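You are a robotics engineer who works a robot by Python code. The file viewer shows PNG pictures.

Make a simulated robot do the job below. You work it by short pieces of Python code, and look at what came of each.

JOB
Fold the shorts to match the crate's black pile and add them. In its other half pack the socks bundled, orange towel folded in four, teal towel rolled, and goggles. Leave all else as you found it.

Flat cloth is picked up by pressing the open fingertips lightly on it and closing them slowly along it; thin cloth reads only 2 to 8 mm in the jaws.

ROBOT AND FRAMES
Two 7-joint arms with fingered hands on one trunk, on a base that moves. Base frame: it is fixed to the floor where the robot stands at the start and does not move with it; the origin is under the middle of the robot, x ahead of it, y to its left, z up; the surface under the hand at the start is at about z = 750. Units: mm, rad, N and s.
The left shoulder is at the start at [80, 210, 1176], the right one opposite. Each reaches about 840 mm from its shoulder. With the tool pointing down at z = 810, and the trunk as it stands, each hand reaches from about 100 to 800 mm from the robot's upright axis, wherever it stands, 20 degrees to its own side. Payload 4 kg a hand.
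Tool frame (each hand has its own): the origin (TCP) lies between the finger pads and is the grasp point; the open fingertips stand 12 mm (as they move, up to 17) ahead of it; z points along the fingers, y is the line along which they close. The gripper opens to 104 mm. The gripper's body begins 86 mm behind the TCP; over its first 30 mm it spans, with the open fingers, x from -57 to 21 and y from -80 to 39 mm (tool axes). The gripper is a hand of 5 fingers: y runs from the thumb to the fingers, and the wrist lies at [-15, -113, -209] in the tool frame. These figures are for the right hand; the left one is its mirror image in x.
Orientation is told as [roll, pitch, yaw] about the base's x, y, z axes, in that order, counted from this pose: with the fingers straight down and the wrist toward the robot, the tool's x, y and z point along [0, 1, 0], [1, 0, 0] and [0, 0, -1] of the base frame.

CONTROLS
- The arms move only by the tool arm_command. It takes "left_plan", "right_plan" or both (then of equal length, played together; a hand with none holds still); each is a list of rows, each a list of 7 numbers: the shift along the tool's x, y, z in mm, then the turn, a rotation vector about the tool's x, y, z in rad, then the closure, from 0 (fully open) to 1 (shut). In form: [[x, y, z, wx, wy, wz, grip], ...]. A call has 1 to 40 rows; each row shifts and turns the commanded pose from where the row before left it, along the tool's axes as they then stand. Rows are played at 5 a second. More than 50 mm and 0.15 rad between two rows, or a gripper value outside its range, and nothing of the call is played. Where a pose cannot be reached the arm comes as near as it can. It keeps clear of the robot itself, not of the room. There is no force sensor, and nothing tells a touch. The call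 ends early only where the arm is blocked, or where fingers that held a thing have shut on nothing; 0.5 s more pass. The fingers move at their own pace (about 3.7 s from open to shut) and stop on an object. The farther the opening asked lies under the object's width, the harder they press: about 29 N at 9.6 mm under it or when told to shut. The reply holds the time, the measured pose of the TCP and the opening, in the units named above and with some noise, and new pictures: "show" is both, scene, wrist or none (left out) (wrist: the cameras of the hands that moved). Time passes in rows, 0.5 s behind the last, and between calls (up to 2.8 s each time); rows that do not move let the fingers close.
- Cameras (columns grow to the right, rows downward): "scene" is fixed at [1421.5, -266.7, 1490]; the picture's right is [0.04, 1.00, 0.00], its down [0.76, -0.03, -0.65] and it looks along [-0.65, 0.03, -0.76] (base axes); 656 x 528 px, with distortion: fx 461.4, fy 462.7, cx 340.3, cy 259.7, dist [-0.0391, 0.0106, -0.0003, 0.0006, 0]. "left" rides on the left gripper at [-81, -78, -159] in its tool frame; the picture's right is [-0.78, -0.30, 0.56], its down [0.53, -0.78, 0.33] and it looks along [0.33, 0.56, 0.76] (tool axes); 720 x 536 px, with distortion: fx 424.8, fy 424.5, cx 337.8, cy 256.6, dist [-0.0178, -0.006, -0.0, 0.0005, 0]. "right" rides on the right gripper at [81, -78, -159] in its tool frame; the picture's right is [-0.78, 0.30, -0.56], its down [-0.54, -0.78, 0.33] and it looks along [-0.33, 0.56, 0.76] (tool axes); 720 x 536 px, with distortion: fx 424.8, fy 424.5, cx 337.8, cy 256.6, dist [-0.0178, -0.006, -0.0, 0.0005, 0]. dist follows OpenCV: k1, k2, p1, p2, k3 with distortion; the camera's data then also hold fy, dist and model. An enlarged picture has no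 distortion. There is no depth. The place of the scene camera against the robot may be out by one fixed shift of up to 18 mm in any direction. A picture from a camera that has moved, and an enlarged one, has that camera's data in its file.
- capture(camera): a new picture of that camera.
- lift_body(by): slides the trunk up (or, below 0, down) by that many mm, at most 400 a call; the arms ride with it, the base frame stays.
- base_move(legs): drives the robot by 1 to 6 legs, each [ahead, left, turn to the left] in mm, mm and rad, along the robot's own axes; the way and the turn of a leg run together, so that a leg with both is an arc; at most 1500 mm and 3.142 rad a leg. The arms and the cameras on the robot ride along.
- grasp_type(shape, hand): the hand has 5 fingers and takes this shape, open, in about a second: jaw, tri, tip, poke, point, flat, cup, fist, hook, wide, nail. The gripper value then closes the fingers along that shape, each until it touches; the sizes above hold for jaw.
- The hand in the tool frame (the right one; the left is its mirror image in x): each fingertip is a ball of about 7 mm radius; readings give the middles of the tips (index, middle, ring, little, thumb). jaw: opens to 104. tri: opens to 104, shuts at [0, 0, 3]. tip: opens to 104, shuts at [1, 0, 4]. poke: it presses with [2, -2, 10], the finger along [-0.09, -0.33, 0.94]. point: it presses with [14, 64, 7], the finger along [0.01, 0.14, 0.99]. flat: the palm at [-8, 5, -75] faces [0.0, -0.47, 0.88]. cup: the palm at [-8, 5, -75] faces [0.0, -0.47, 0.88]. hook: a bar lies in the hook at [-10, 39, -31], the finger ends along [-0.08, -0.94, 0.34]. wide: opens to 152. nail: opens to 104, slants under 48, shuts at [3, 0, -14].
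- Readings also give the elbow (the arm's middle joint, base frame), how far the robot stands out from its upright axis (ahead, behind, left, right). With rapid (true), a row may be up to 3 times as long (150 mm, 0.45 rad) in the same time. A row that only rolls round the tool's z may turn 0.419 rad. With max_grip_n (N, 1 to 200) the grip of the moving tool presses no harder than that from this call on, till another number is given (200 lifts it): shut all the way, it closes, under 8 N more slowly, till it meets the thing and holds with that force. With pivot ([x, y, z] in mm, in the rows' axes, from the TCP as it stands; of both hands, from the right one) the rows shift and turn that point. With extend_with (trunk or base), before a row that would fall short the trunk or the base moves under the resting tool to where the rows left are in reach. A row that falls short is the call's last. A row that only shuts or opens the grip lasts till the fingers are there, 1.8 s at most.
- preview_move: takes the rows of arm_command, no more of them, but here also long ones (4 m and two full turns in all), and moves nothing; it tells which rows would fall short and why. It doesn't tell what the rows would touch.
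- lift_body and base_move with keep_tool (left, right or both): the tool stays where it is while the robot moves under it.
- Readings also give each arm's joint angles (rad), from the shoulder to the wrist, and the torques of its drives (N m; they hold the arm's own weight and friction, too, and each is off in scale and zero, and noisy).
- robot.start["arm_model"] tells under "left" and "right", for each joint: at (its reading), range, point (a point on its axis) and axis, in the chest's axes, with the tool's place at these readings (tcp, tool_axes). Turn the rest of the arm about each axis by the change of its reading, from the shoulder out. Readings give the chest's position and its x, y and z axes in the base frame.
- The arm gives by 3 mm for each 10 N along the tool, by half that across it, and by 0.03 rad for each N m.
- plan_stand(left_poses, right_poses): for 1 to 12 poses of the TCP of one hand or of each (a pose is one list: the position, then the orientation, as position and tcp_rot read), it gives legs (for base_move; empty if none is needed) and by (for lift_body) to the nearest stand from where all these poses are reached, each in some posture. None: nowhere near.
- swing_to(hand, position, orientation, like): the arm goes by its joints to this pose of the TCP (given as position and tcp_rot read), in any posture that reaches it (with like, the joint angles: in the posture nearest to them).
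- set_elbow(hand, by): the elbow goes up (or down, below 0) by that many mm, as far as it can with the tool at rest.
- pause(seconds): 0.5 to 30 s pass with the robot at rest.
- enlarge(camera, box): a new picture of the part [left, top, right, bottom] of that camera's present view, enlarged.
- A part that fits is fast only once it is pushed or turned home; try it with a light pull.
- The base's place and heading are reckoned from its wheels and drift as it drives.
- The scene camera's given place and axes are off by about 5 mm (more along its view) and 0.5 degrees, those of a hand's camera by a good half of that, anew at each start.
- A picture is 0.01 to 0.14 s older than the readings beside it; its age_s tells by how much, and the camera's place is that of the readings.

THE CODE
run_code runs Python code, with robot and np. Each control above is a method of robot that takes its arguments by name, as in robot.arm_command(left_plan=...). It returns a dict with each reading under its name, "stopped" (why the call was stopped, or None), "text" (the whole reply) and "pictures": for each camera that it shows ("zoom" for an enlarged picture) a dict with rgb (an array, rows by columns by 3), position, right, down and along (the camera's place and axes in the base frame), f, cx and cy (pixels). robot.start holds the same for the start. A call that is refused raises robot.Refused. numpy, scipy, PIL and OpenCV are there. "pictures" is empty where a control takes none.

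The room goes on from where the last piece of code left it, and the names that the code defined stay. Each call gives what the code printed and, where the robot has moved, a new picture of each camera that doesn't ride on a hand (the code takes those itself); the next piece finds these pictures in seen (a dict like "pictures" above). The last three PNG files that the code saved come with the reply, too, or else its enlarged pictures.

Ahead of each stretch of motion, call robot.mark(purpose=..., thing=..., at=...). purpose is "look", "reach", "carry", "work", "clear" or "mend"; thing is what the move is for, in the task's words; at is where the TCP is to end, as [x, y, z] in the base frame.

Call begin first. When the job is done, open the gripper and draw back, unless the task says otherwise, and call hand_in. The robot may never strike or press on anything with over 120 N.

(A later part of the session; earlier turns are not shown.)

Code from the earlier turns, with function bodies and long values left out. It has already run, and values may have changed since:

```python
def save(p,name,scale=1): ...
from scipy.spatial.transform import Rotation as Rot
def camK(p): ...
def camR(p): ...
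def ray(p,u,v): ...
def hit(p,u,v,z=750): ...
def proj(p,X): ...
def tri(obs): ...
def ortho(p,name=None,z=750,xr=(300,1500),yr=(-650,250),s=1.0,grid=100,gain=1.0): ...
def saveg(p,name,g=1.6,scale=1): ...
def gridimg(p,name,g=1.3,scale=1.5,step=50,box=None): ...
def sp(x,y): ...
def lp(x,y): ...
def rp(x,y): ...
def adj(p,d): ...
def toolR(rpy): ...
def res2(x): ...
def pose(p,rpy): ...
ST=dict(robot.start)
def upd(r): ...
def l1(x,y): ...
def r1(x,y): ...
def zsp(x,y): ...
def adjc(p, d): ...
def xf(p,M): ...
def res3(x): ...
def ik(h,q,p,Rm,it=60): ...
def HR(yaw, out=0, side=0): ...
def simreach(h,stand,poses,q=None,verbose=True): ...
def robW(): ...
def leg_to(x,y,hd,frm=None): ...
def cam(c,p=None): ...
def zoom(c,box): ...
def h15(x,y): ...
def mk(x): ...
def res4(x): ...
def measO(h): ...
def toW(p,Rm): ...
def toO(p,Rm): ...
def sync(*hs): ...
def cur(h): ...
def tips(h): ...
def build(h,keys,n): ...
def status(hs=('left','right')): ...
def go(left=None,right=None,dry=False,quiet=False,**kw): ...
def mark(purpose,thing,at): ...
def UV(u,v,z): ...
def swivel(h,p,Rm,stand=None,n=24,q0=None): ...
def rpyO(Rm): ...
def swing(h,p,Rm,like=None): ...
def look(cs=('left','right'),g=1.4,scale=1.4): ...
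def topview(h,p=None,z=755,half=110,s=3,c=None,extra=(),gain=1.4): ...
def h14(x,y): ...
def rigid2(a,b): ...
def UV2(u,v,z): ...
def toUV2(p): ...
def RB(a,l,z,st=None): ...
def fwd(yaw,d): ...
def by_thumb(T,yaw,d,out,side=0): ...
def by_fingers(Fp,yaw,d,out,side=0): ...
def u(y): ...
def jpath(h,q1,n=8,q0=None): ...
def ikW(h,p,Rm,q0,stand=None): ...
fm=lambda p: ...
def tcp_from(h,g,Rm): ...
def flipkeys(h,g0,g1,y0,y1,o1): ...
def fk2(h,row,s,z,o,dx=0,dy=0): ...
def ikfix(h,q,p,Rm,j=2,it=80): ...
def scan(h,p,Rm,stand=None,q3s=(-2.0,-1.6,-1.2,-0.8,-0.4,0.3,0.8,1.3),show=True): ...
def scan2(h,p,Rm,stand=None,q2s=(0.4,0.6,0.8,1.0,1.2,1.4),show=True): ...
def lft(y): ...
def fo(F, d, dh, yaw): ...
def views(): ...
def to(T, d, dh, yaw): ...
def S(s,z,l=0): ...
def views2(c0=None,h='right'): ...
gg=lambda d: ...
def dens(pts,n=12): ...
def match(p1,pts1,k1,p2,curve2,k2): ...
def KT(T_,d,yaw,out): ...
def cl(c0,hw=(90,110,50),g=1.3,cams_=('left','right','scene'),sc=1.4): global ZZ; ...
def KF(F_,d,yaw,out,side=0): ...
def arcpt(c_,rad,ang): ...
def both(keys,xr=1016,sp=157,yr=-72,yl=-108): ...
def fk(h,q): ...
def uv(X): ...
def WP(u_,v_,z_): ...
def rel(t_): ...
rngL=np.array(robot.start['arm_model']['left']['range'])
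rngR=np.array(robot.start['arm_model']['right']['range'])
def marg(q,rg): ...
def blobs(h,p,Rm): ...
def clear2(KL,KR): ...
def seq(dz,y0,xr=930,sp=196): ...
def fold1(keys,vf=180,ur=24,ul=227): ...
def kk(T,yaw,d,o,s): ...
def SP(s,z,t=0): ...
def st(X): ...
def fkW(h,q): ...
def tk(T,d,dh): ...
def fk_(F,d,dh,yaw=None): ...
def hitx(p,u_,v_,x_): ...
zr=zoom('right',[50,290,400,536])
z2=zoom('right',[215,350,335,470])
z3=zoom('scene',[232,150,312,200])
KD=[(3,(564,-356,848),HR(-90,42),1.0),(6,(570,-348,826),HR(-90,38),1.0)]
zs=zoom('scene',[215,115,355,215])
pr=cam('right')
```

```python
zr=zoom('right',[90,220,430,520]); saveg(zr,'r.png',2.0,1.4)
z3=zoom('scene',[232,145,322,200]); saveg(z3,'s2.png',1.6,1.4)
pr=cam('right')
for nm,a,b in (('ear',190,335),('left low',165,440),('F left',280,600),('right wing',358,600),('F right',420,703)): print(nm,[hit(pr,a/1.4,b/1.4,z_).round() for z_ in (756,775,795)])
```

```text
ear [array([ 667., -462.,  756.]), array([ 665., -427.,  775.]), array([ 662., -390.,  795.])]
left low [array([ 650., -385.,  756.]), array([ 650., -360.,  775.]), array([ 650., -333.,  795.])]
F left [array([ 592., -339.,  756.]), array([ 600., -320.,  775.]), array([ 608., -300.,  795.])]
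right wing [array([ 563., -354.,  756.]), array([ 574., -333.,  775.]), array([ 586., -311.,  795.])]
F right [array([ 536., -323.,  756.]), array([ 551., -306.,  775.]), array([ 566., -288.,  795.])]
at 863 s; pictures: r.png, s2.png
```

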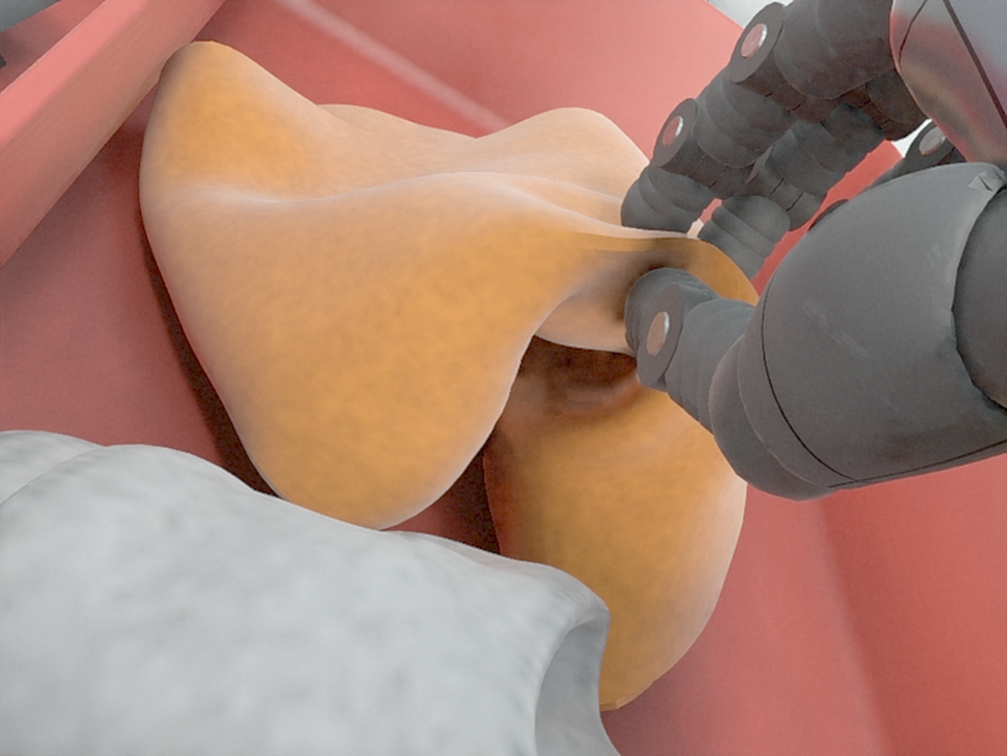

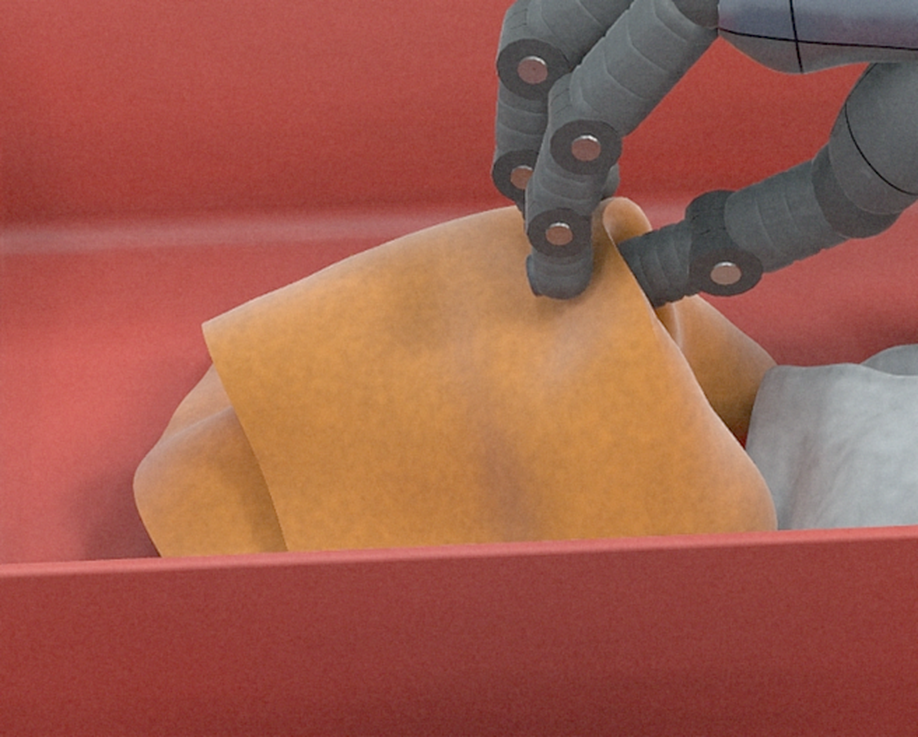

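```python
qR=np.array(ST['right_joint angles'])
def trace(h,poses,q0,stand=None,n=8):
    q=np.array(q0,float); pp,Rp=poses[0]; out=[]
    for p,Rm in poses[1:]:
        em=0
        for a in np.linspace(0,1,n+1)[1:]:
            Rn=Rp@Rot.from_rotvec(a*Rot.from_matrix(Rp.T@Rm).as_rotvec()).as_matrix()
            q,e,el=ikW(h,np.array(pp)+(np.array(p)-pp)*a,Rn,q,stand); em=max(em,e)
        print('  ',np.round(p),'err',round(em,1),q.round(2),'elbow',el.round()); pp,Rp=np.array(p,float),Rm
    return q
for sgn,seq_ in (('via 0',[((600,-300,990),HR(-70,20)),((680,-200,1000),HR(0,0)),((640,-260,1000),HR(60,-25)),((570,-400,980),HR(90,-55)),((562,-440,900),HR(90,-65)),((562,-380,812),HR(90,-62))]),
                 ('via -180',[((600,-300,990),HR(-110,20)),((620,-220,1000),HR(-180,0)),((600,-260,1000),HR(-240,-25)),((570,-400,980),HR(-270,-55)),((562,-440,900),HR(-270,-65)),((562,-380,812),HR(-270,-62))])):
    print(sgn); trace('right',[cur('right')]+seq_,qR)
```

```text
via 0
   [ 600 -300  990] err 0.1 [ 1.05  1.47 -1.13  1.07  1.54 -0.95 -0.31] elbow [ 484.  141. 1042.]
   [ 680 -200 1000] err 0.1 [ 0.7   1.67 -1.1   0.58  1.9  -1.86 -1.38] elbow [ 554.   65. 1101.]
   [ 640 -260 1000] err 12.1 [ 0.33  1.84 -1.63  0.12  1.75 -1.98 -2.67] elbow [ 653.   29. 1160.]
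   [ 570 -400  980] err 93.0 [ 0.28  1.73 -1.83  0.12  1.63 -1.29 -2.76] elbow [ 665.   18. 1126.]
   [ 562 -440  900] err 91.6 [ 0.29  1.56 -1.95  0.12  1.64 -0.93 -2.76] elbow [ 663.   15. 1076.]
   [ 562 -380  812] err 60.7 [ 0.72  1.51 -1.83  0.72  1.46 -0.86 -2.76] elbow [ 555.   64. 1091.]
via -180
   [ 600 -300  990] err 0.1 [ 0.79  1.25 -0.82  1.33  0.39 -1.34  0.58] elbow [547.  95. 972.]
   [ 620 -220 1000] err 0.1 [ 0.57  1.85 -1.59  0.86  1.16 -1.97  1.82] elbow [ 590.   55. 1163.]
   [ 600 -260 1000] err 4.5 [ 0.37  1.84 -1.72  0.1   1.6  -1.97  2.43] elbow [ 643.   32. 1163.]
   [ 570 -400  980] err 21.0 [ 0.41  1.74 -1.64  0.1   1.71 -1.35  2.95] elbow [ 628.   30. 1133.]
   [ 562 -440  900] err 20.2 [ 0.42  1.58 -1.66  0.1   1.76 -1.02  2.92] elbow [ 625.   26. 1083.]
   [ 562 -380  812] err 15.8 [ 0.53  1.59 -2.4   0.39  2.44 -0.88  2.97] elbow [ 602.   37. 1101.]
at 863 s; pictures: none, as the robot has not moved
```

```python
print(robW(), rngR.round(2))
rs=np.random.RandomState(0)
def sols(h,p,Rm,stand=None,n=25):
    rg=rngR if h=='right' else rngL; out=[]
    for i in range(n):
        q0_=rg[:,0]+(rg[:,1]-rg[:,0])*(0.1+0.8*rs.rand(7)); q0_[:4]=[0.6,1.4,-1.4*(1 if rs.rand()<.8 else -1),0.9]+rs.randn(4)*0.3
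        q,e,el=ikW(h,p,Rm,np.clip(q0_,rg[:,0]+.1,rg[:,1]-.1),stand)
        if e<1: out.append((marg(q,rg),q,el))
    return sorted(out,key=lambda t:-t[0])
for hd in (-82.7,-65,-55):
    stand=(928,410,hd,1078)
    for P_,o_ in (((562,-440,905),-72),((562,-380,808),-60)):
        S_=sols('right',P_,HR(90,o_),stand)
        print(hd,P_,len(S_))
        for m,q,el in S_[:3]: print('    ',round(m,2),q.round(2),el.round())
```

```text
(np.float64(928.4006327396047), np.float64(410.37807059339207), np.float64(-82.69069378700651), np.float64(1078.6)) [[-1.87  1.87]
 [-1.15  2.16]
 [-2.57  2.57]
 [ 0.03  2.57]
 [-2.86  2.86]
 [-2.01  2.01]
 [-3.    3.  ]]
-82.7 (562, -440, 905) 0
-82.7 (562, -380, 808) 17
     0.27 [ 0.25  1.41  1.3   0.31 -1.09 -1.14  2.68] [ 715.   11. 1026.]
     0.27 [ 0.24  1.43  1.44  0.31  1.91  1.12 -0.47] [ 717.   10. 1035.]
     0.27 [ 0.55  1.46 -1.62  0.31 -1.51  1.05 -0.13] [ 591.   43. 1047.]
-65 (562, -440, 905) 19
     0.55 [ 0.5   1.53  1.46  0.59 -1.06 -1.12  2.41] [ 773.  -48. 1065.]
     0.55 [ 1.06  1.46 -1.2   0.59 -1.89  1.07 -0.09] [ 582.   22. 1038.]
     0.55 [ 0.5   1.59  1.64  0.59 -1.24 -1.07  2.39] [ 774.  -49. 1086.]
-65 (562, -380, 808) 19
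     0.68 [ 1.16  1.47 -1.66  0.72 -1.57  1.04 -0.  ] [ 558.   42. 1050.]
     0.68 [ 0.44  1.46  1.65  0.72  1.87  1.15 -0.81] [ 790.  -47. 1049.]
     0.68 [ 0.44  1.43  1.56  0.72  1.95  1.18 -0.8 ] [ 790.  -45. 1037.]
-55 (562, -440, 905) 18
     0.65 [ 0.69  1.51  1.43  0.69  2.16  1.19 -0.84] [ 798.  -73. 1060.]
     0.62 [ 0.68  1.54  1.5   0.69  2.09  1.17 -0.85] [ 799.  -73. 1069.]
     0.62 [ 0.68  1.54  1.51  0.69 -1.06 -1.16  2.29] [ 799.  -73. 1070.]
-55 (562, -380, 808) 13
     0.61 [ 0.66  1.56  1.87  0.8   1.7   1.09 -0.95] [ 806.  -73. 1081.]
     0.51 [ 1.36  1.17 -0.88  0.81 -2.28  1.33 -0.15] [606.  38. 951.]
     0.51 [ 1.36  1.18 -0.89  0.8  -2.27  1.33 -0.15] [605.  38. 952.]
at 863 s; pictures: none, as the robot has not moved
```

```python
KD=[(2,(572,-365,838),HR(-90,40),1.0),(6,(574,-418,838),HR(-90,40),1.0),(7,(574,-418,836),HR(-90,40),1.0),(13,(574,-352,818),HR(-90,37),1.0)]
go(right=KD,dry=True)
mark('mend','orange towel',(574,-352,818))
go(right=KD)
zs=zoom('scene',[215,115,355,215]); saveg(zs,'s.png',1.4,1.5); zr=zoom('right',[60,200,460,520]); saveg(zr,'r.png',2.0,1.4)
```

```text
right max step 19.4 rot 0.017
every row is in reach
right fingertips at the last pose, as now bent (base frame): [[617.0, -368.0, 822.0], [600.0, -370.0, 823.0], [583.0, -364.0, 822.0], [567.0, -358.0, 833.0], [608.0, -353.0, 814.0]]
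right model: max err 0.3 lowest elbow [535. 164. 902.] last elbow [535. 164. 902.] q [ 0.99  0.96 -1.14  1.03  0.74 -0.29  0.1 ]
right at [ 574.1 -351.9  818.6] off [0.1 0.1 0.6] rot off [-0.1  0.1  0.1] open 7.2 elbow [537. 166. 897.] q [ 1.    0.95 -1.11  1.05  0.73 -0.3   0.09] tq [0.02, 13.28, 5.13, 6.23, 0.06, 1.81, 0.0]
   tips [[5.7, 12.1, 5.1], [-11.2, 13.0, 3.6], [-27.8, 5.7, 0.9], [-42.8, 7.7, -12.3], [-1.6, -5.5, 0.7]] low z [814.8 816.6 814.4 826.2 807.7]
t 865.7 chest z 1078.6
at 866 s; pictures: scene, s.png, r.png
```

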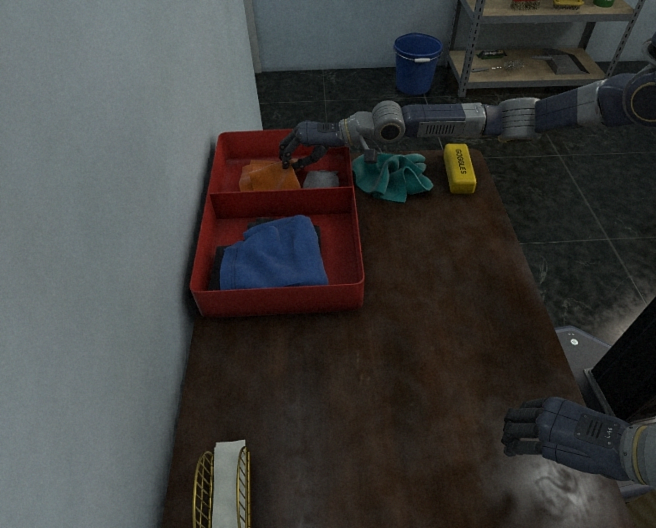

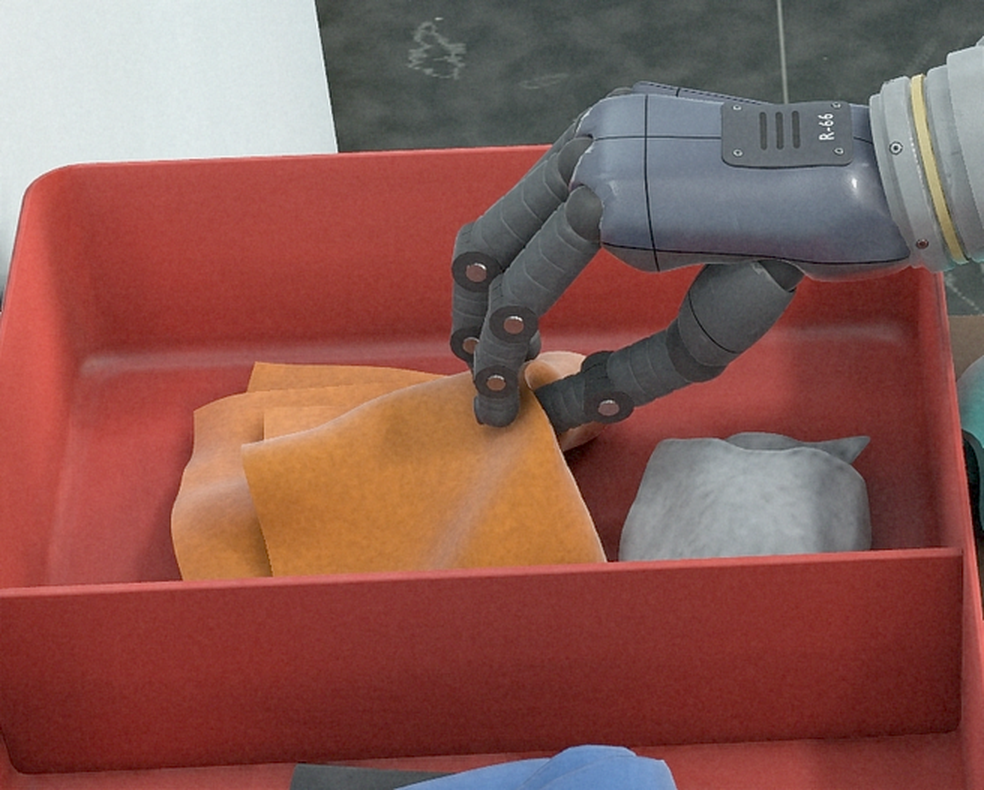

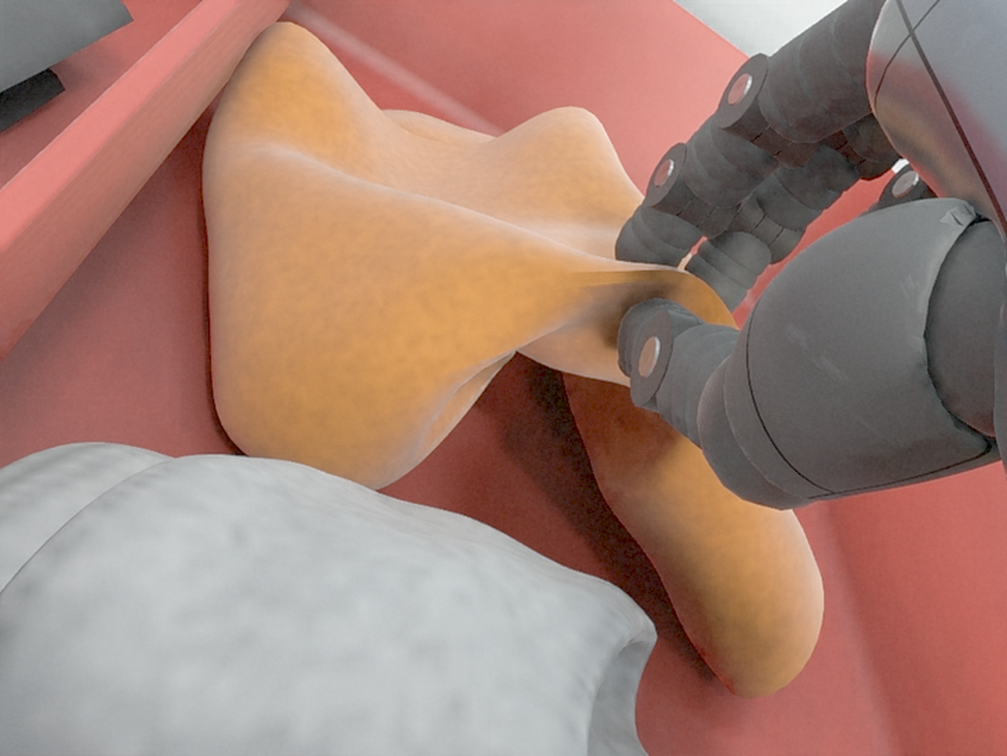

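```python
KD=[(1,(573,-358,822),HR(-90,37),1.0),(5,(570,-402,822),HR(-90,37),1.0),(6,(570,-402,820),HR(-90,37),1.0),(11,(568,-356,802),HR(-90,33),1.0)]
go(right=KD)
zs=zoom('scene',[215,115,355,215]); saveg(zs,'s.png',1.4,1.5); zr=zoom('right',[60,200,460,520]); saveg(zr,'r.png',2.0,1.4)
```

```text
right at [ 567.9 -356.1  802.1] off [-0.1 -0.1  0.1] rot off [-0.1  0.1  0.2] open 6.9 elbow [530. 155. 914.] q [ 0.98  1.01 -1.18  0.97  0.84 -0.31  0.07] tq [0.64, 13.2, 5.3, 6.32, -0.09, 1.71, 0.02]
   tips [[5.8, 11.6, 3.5], [-11.3, 12.1, 4.6], [-27.8, 5.7, 0.9], [-42.8, 7.7, -12.3], [-1.6, -5.5, 0.7]] low z [798.5 797.9 797.5 809.7 791.5]
t 868.4 chest z 1078.6
at 868 s; pictures: scene, s.png, r.png
```

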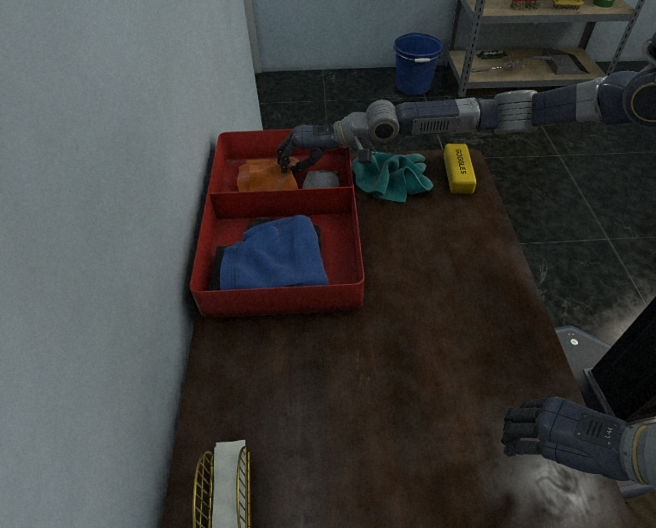

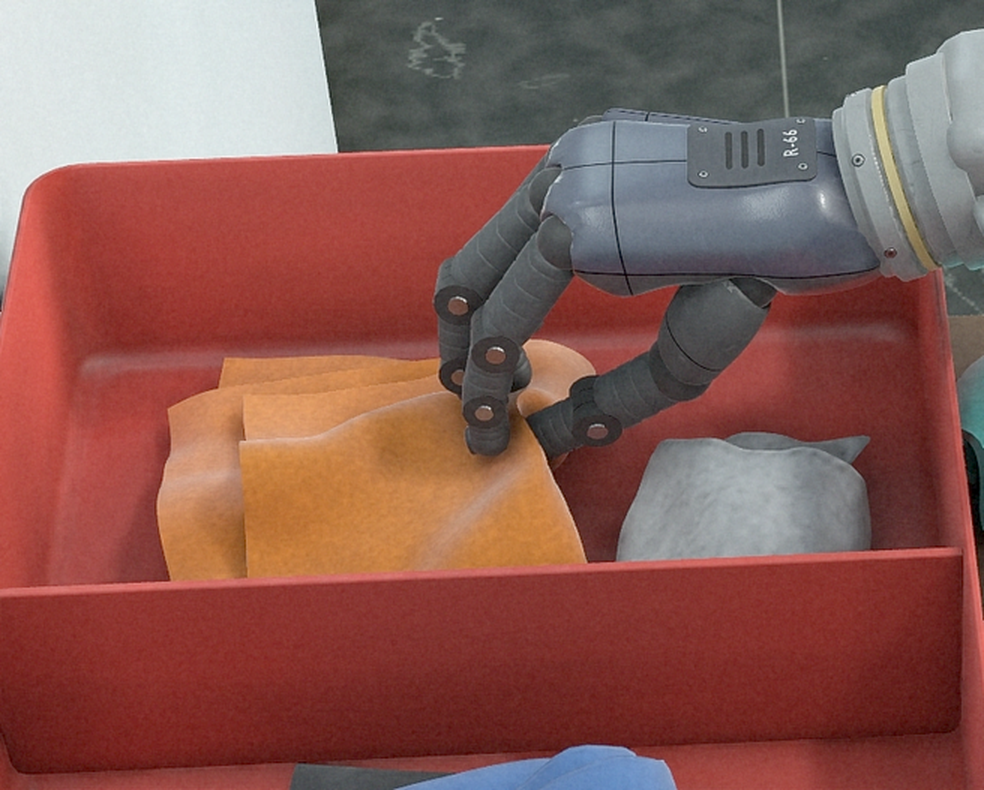

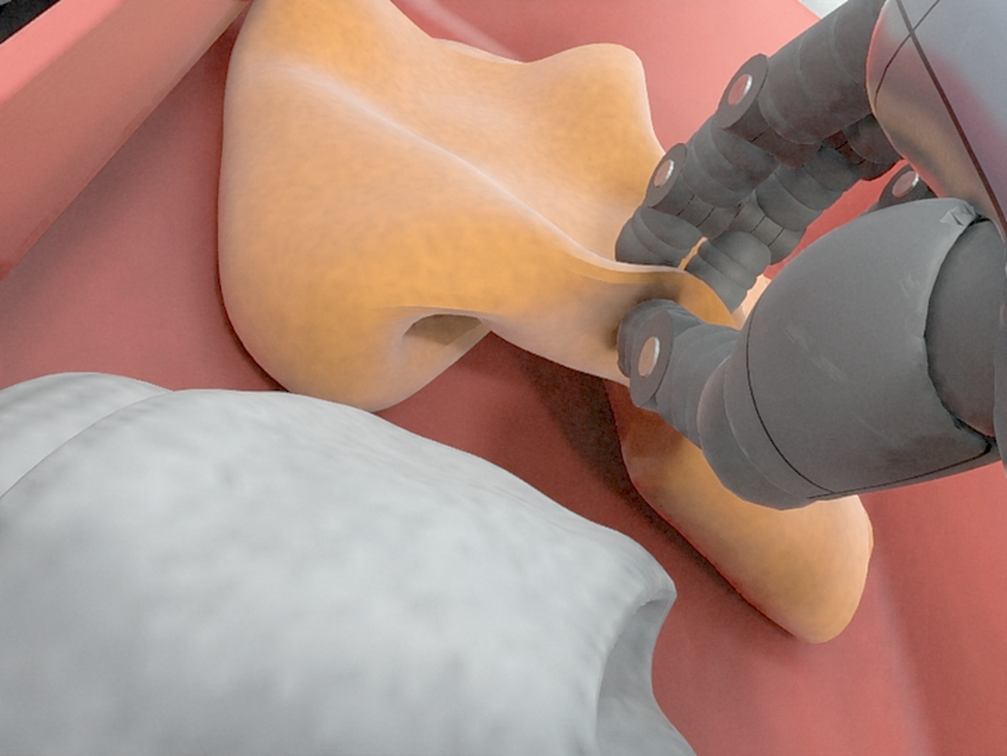

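```python
def cratecheck(h,keys):
    path=build(h,keys,keys[-1][0])[1]; worst=(1e9,)
    walls=[((451,457),(-522,-213)),((668,676),(-522,-213)),((451,934),(-219,-213)),((451,934),(-524,-518))]
    for i,(p,Rm) in enumerate(path):
        for j,(c,r_) in enumerate(blobs(h,p,Rm)):
            for k_,(xr_,yr_) in enumerate(walls):
                q_=np.array([np.clip(c[0],*xr_),np.clip(c[1],*yr_),np.clip(c[2],750,832)]); d_=np.linalg.norm(c-q_)-r_
                if d_<worst[0]: worst=(round(d_,1),'row',i+1,'blob',j,'wall',k_)
    return worst
KD=[(3,(585,-366,832),HR(-90,30,12),1.0),(7,(606,-376,858),HR(-90,28,32),1.0)]
print(cratecheck('right',KD)); go(right=KD,dry=True)
go(right=KD)
zs=zoom('scene',[215,115,355,215]); saveg(zs,'s.png',1.4,1.5); pr=cam('right'); saveg(pr,'r.png',1.8,1.4)
```

```text
(np.float64(29.3), 'row', 1, 'blob', 4, 'wall', 2)
right max step 13.0 rot 0.088
every row is in reach
right fingertips at the last pose, as now bent (base frame): [[648.0, -391.0, 863.0], [633.0, -393.0, 854.0], [618.0, -386.0, 845.0], [599.0, -383.0, 848.0], [643.0, -375.0, 854.0]]
right model: max err 0.1 lowest elbow [528. 147. 926.] last elbow [539. 122. 940.] q [ 0.87  1.12 -1.01  0.77  1.56 -0.52 -0.15]
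right at [ 606.6 -376.9  858.1] off [ 0.6 -0.9  0.1] rot off [-0.   0.1  0. ] open 6.9 elbow [537. 123. 938.] q [ 0.87  1.12 -1.01  0.8   1.53 -0.52 -0.12] tq [0.46, 15.23, 4.88, 6.49, 0.27, 1.44, 0.05]
   tips [[5.8, 11.6, 3.5], [-11.3, 12.1, 4.6], [-27.8, 5.7, 0.9], [-42.8, 7.7, -12.3], [-1.6, -5.5, 0.7]] low z [856.2 846.5 838.  840.8 847.5]
t 870.2 chest z 1077.8
at 870 s; pictures: scene, s.png, r.png
```

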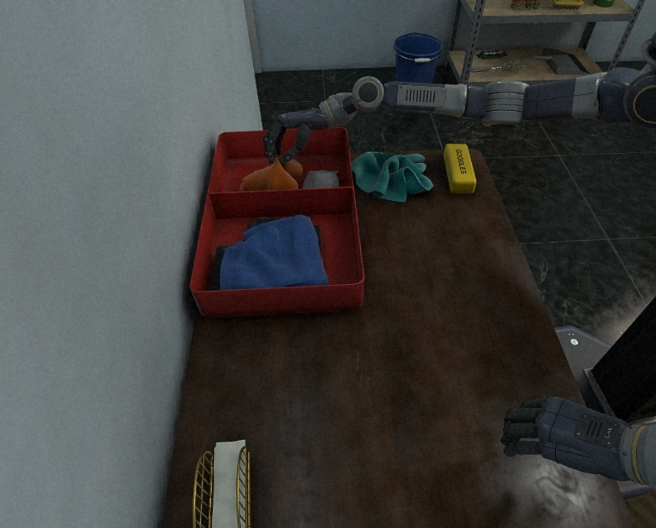

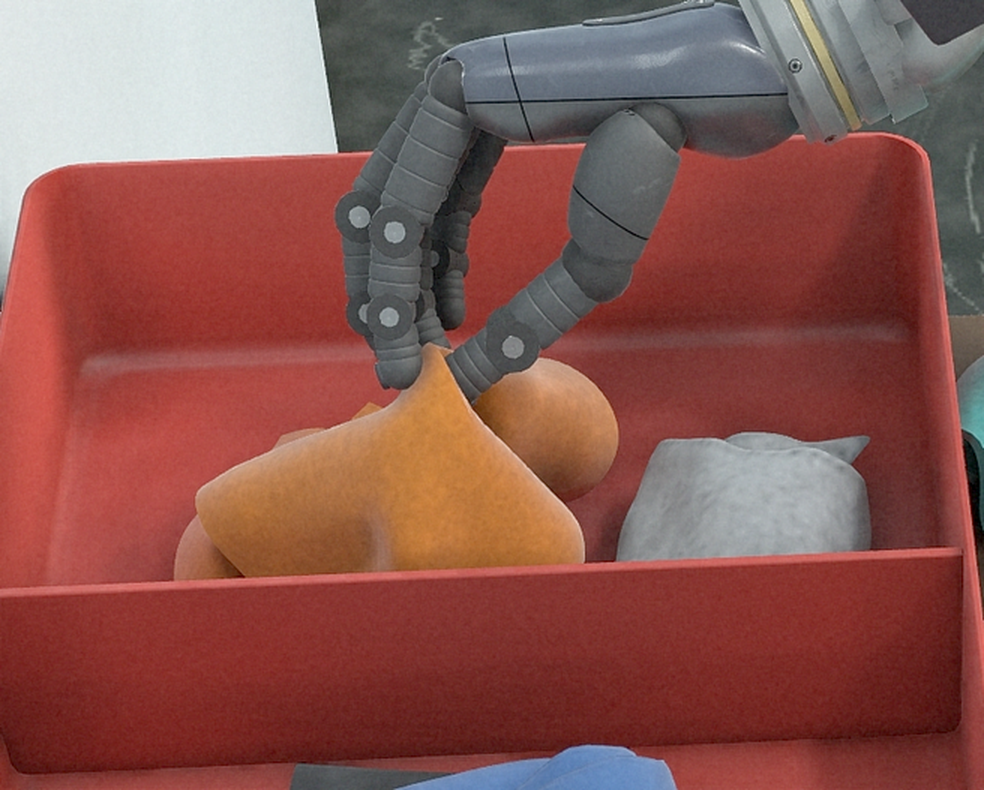

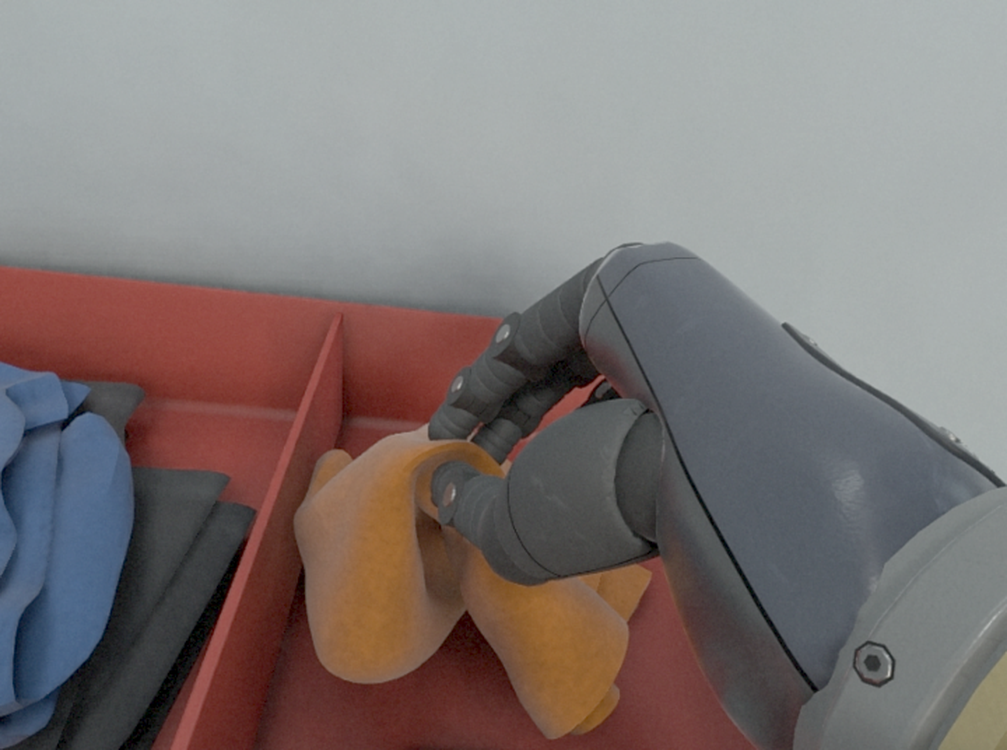

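```python
zr=zoom('right',[180,290,480,536]); saveg(zr,'r.png',2.0,1.4)
for nm,a,b in (('ear',335,455),('left low',297,520),('F left',360,683),('inner',465,612),('F right',555,738)): print(nm,[hit(pr,a/1.4,b/1.4,z_).round() for z_ in (756,775,795)])
print(tri([(pr,360/1.4,670/1.4),(zs,583/1.5,545/1.5)]))
```

```text
ear [array([ 668., -489.,  756.]), array([ 664., -468.,  775.]), array([ 660., -446.,  795.])]
left low [array([ 677., -439.,  756.]), array([ 672., -422.,  775.]), array([ 667., -405.,  795.])]
F left [array([ 633., -361.,  756.]), array([ 632., -351.,  775.]), array([ 631., -340.,  795.])]
inner [array([ 593., -396.,  756.]), array([ 595., -383.,  775.]), array([ 597., -369.,  795.])]
F right [array([ 558., -345.,  756.]), array([ 563., -336.,  775.]), array([ 568., -327.,  795.])]
(array([ 631.2360754 , -335.09250793,  808.62321654]), [np.float64(0.9609440247010534), np.float64(0.9609440247009923)])
at 870 s; pictures: r.png
```

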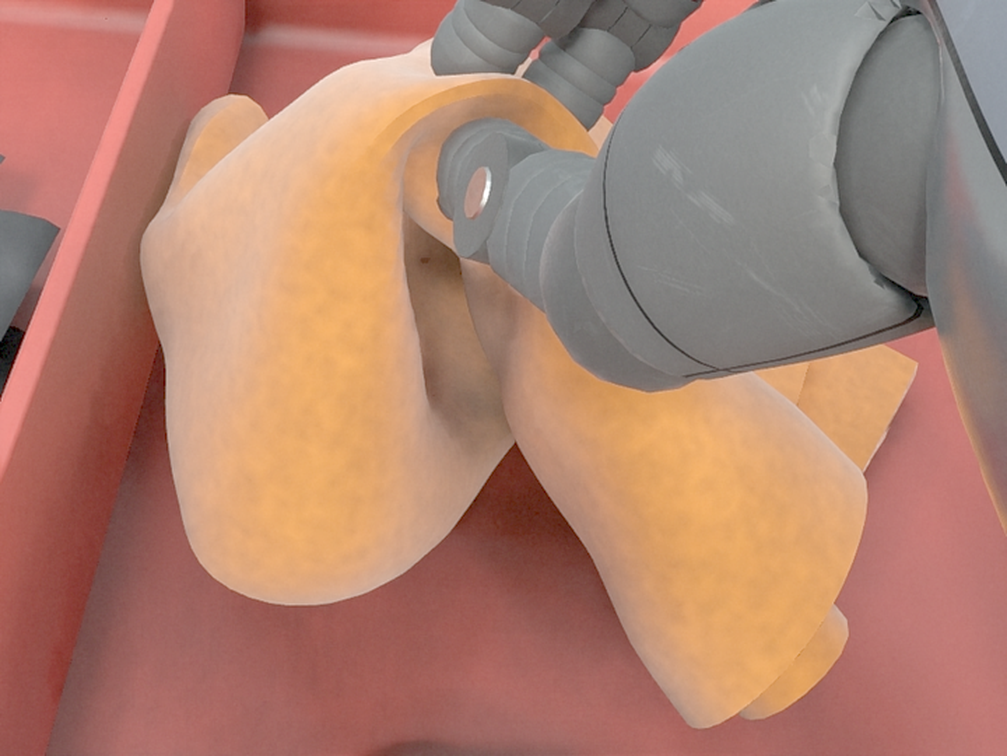

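```python
KD=[(4,(640,-400,838),HR(-90,28,28),1.0),(5,(640,-400,838),HR(-90,28,28),1.0),(15,(540,-366,832),HR(-90,28,26),1.0)]
print(cratecheck('right',KD)); go(right=KD,dry=True)
```

```text
(np.float64(17.7), 'row', 5, 'blob', 0, 'wall', 1)
right max step 19.3 rot 0.017
every row is in reach
right fingertips at the last pose, as now bent (base frame): [[581.0, -383.0, 836.0], [566.0, -385.0, 829.0], [551.0, -379.0, 822.0], [531.0, -375.0, 826.0], [576.0, -367.0, 828.0]]
right model: max err 0.2 lowest elbow [541. 122. 937.] last elbow [537. 125. 938.] q [ 0.88  1.12 -0.91  0.62  1.66 -0.59 -0.48]
at 870 s; pictures: scene
```

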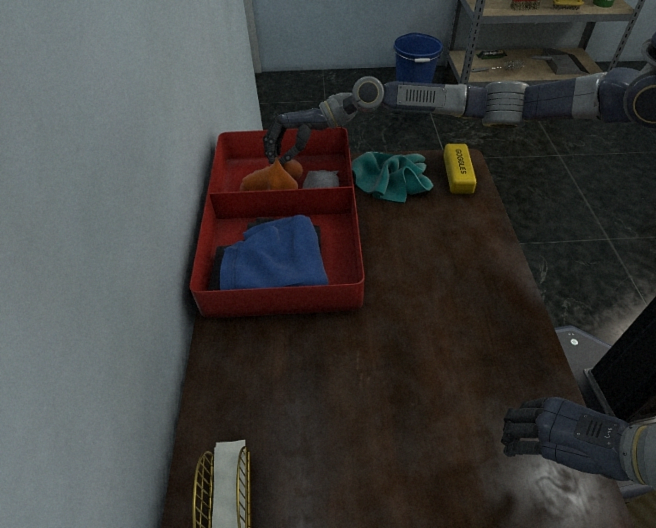

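```python
KD=[(2,(596,-384,848),HR(-90,28,32),1.0),(10,(530,-372,836),HR(-90,28,28),1.0)]
print(cratecheck('right',KD)); go(right=KD,dry=True)
go(right=KD)
zs=zoom('scene',[215,115,355,215]); saveg(zs,'s.png',1.4,1.5); pr=cam('right'); zr=zoom('right',[130,270,490,536]); saveg(zr,'r.png',2.0,1.4)
```

```text
(np.float64(15.2), 'row', 10, 'blob', 2, 'wall', 0)
right max step 11.2 rot 0.009
every row is in reach
right fingertips at the last pose, as now bent (base frame): [[572.0, -390.0, 841.0], [556.0, -391.0, 833.0], [541.0, -385.0, 825.0], [522.0, -381.0, 829.0], [567.0, -373.0, 832.0]]
right model: max err 0.2 lowest elbow [545. 116. 939.] last elbow [542. 114. 945.] q [ 0.85  1.15 -0.85  0.52  1.73 -0.63 -0.57]
right at [ 529.8 -372.6  835.8] off [-0.2 -0.6 -0.2] rot off [-0.   0.1  0.2] open 6.9 elbow [539. 116. 945.] q [ 0.86  1.16 -0.86  0.53  1.73 -0.63 -0.56] tq [0.4, 15.32, 3.63, 7.36, 0.39, 1.04, 0.03]
   tips [[5.8, 11.6, 3.5], [-11.3, 12.1, 4.6], [-27.8, 5.7, 0.9], [-42.8, 7.7, -12.3], [-1.6, -5.5, 0.7]] low z [833.6 824.9 817.4 821.5 825.2]
t 872.8 chest z 1077.8
at 873 s; pictures: scene, s.png, r.png
```

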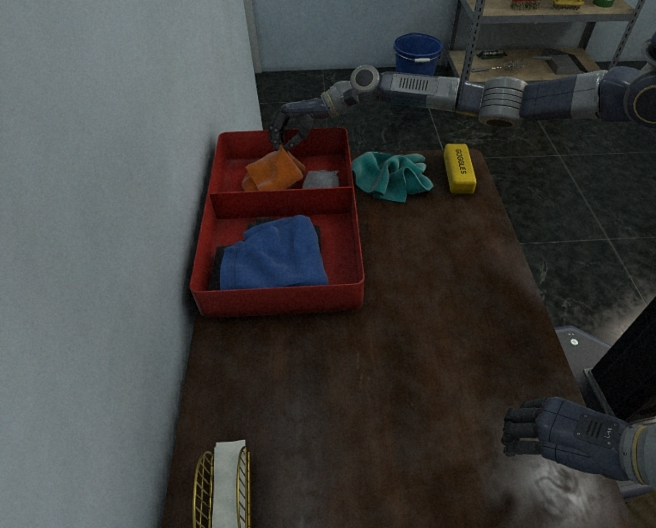

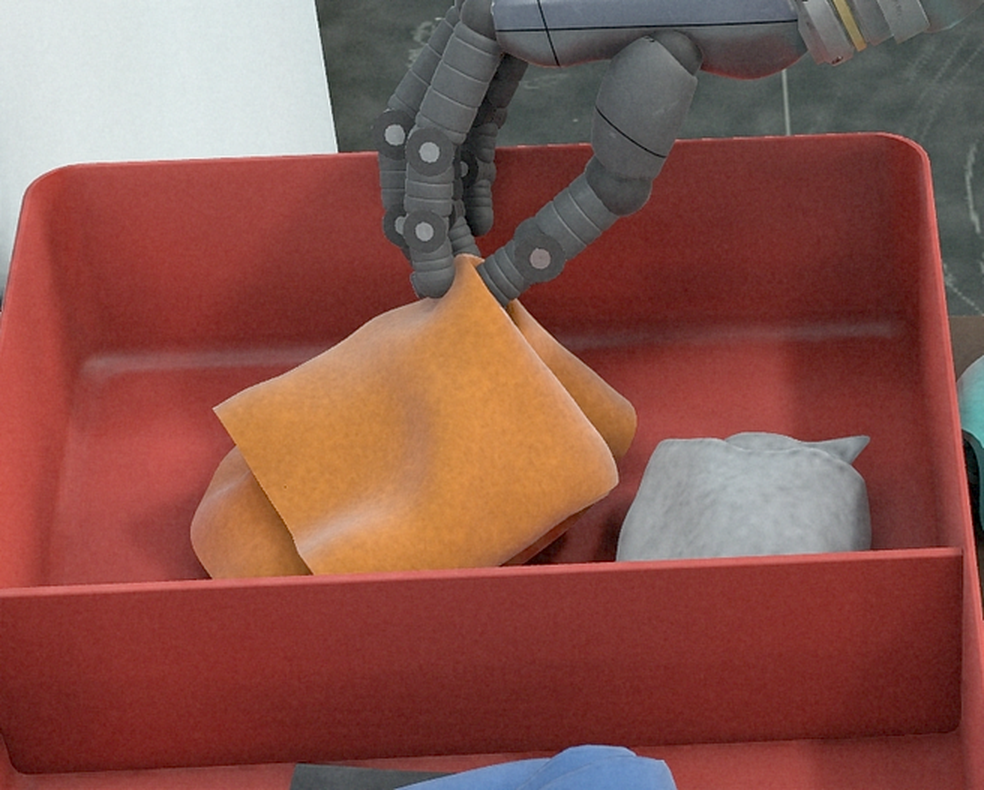

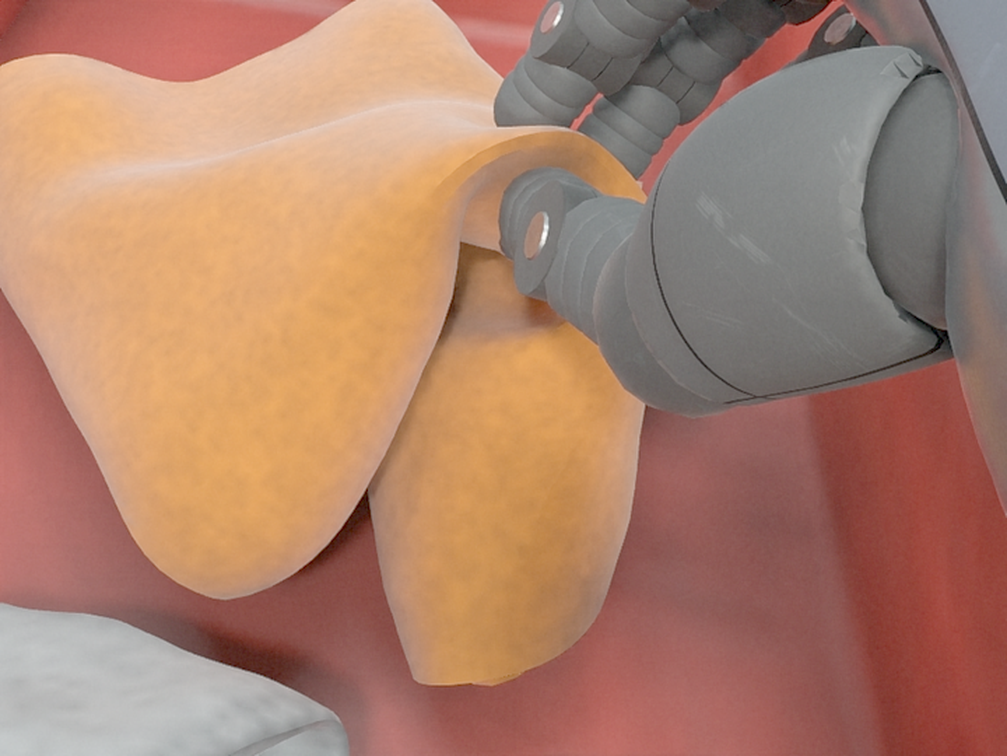

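```python
KD=[(3,(530,-402,828),HR(-90,30,20),1.0),(4,(530,-402,826),HR(-90,30,18),1.0),(10,(536,-360,803),HR(-90,30,4),1.0)]
print(cratecheck('right',KD)); go(right=KD,dry=True)
```

```text
(np.float64(15.4), 'row', 1, 'blob', 2, 'wall', 0)
right max step 15.8 rot 0.048
every row is in reach
right fingertips at the last pose, as now bent (base frame): [[579.0, -377.0, 806.0], [562.0, -379.0, 805.0], [545.0, -373.0, 803.0], [529.0, -368.0, 815.0], [571.0, -361.0, 799.0]]
right model: max err 0.2 lowest elbow [525. 143. 933.] last elbow [525. 143. 933.] q [ 0.96  1.09 -1.16  0.81  1.29 -0.36 -0.29]
at 873 s; pictures: scene
```

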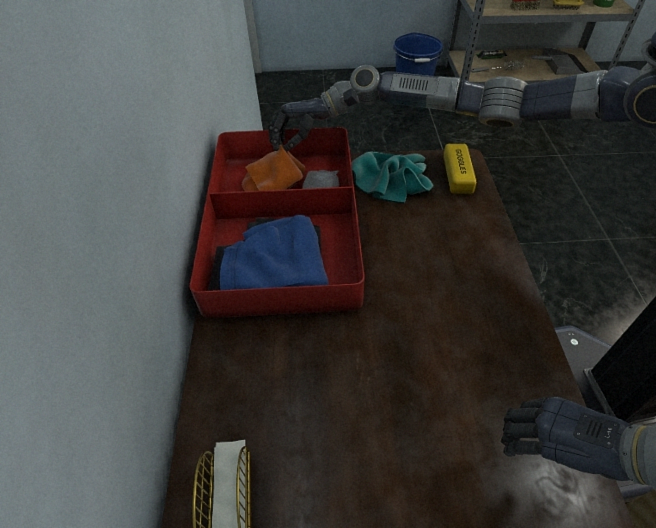

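```python
KD=[(3,(528,-402,830),HR(-90,30,22),1.0),(4,(528,-402,828),HR(-90,30,20),1.0),(10,(532,-360,810),HR(-90,30,10),1.0)]
print(cratecheck('right',KD))
go(right=KD)
zs=zoom('scene',[215,115,355,215]); saveg(zs,'s.png',1.4,1.5); pr=cam('right'); zr=zoom('right',[60,230,470,536]); saveg(zr,'r.png',2.0,1.4)
```

```text
(np.float64(14.8), 'row', 2, 'blob', 2, 'wall', 0)
right at [ 532.7 -359.8  810.4] off [0.7 0.2 0.4] rot off [-0.3 -0.1 -0. ] open 6.9 elbow [525. 144. 929.] q [ 0.96  1.08 -1.09  0.79  1.43 -0.41 -0.39] tq [-0.03, 14.53, 5.25, 5.47, 0.25, 1.21, -0.03]
   tips [[5.8, 11.6, 3.5], [-11.3, 12.1, 4.6], [-27.8, 5.7, 0.9], [-42.8, 7.7, -12.3], [-1.6, -5.5, 0.7]] low z [807.2 803.5 800.6 810.2 799.8]
t 875.5 chest z 1077.9
at 876 s; pictures: scene, s.png, r.png
```

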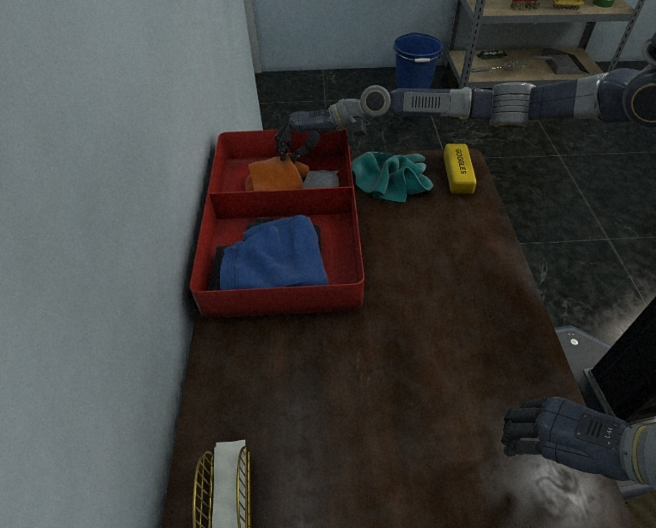

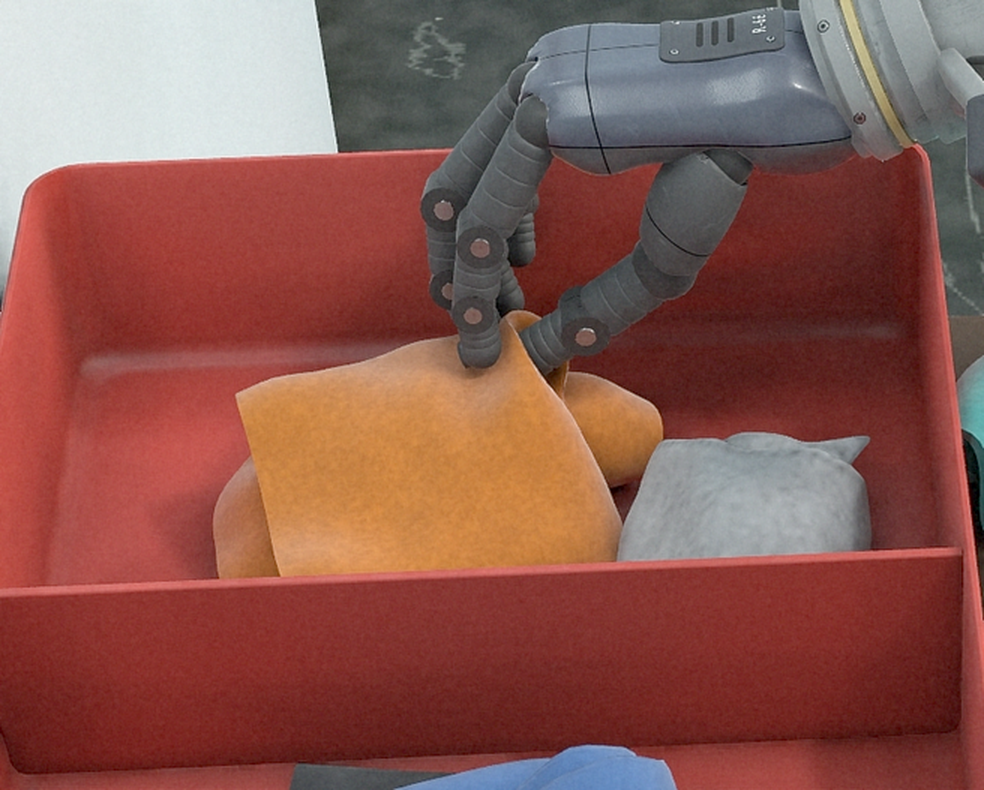

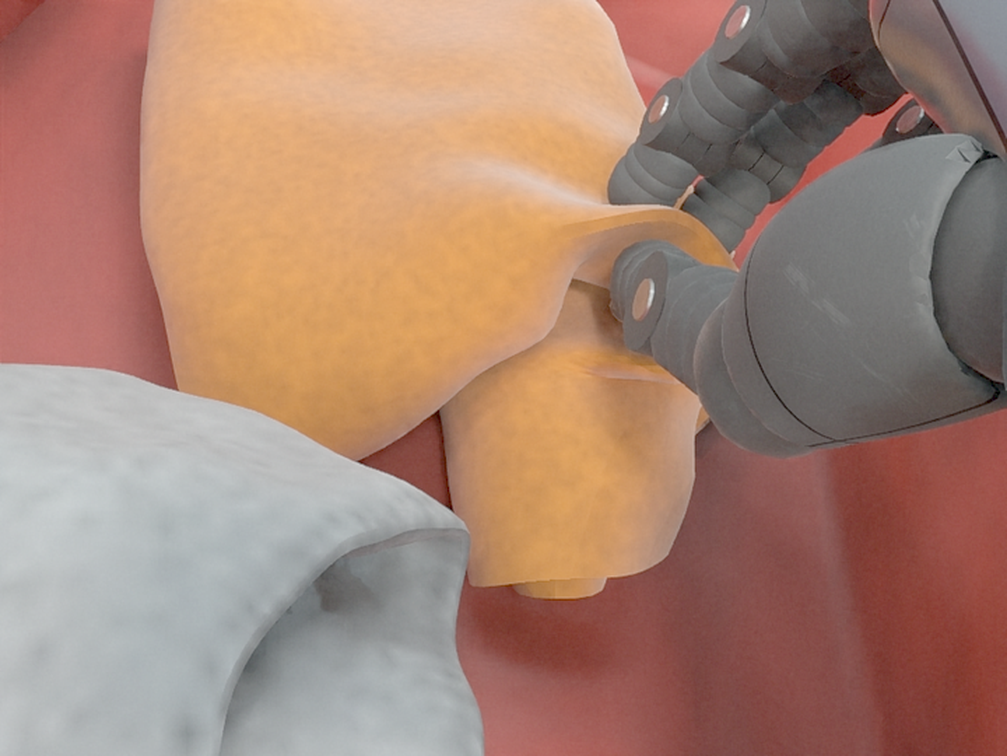

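```python
KD=[(3,(548,-384,810),HR(-90,30,-2),1.0),(11,(612,-384,814),HR(-90,30,-18),1.0)]
print(cratecheck('right',KD)); go(right=KD,dry=True)
go(right=KD)
zs=zoom('scene',[215,115,355,215]); saveg(zs,'s.png',1.4,1.5); pr=cam('right'); saveg(pr,'r.png',1.9,1.4)
```

```text
(np.float64(22.6), 'row', 11, 'blob', 9, 'wall', 1)
right max step 11.8 rot 0.070
every row is in reach
right fingertips at the last pose, as now bent (base frame): [[656.0, -399.0, 814.0], [640.0, -400.0, 820.0], [623.0, -394.0, 825.0], [613.0, -390.0, 841.0], [646.0, -383.0, 811.0]]
right model: max err 0.1 lowest elbow [569. 111. 919.] last elbow [569. 111. 919.] q [ 0.75  1.04 -1.1   0.94  0.25 -0.5   0.34]
right at [ 612.5 -384.2  814.7] off [ 0.5 -0.2  0.7] rot off [ 0.  -0.2  0.1] open 6.8 elbow [567. 113. 917.] q [ 0.76  1.03 -1.09  0.96  0.25 -0.51  0.33] tq [0.16, 14.47, 5.16, 5.84, -0.16, 1.59, 0.05]
   tips [[5.8, 11.6, 3.5], [-11.3, 12.1, 4.6], [-27.8, 5.7, 0.9], [-42.8, 7.7, -12.3], [-0.5, -6.1, 0.7]] low z [808.6 813.1 818.1 834.6 804.4]
t 878.1 chest z 1077.9
at 878 s; pictures: scene, s.png, r.png
```

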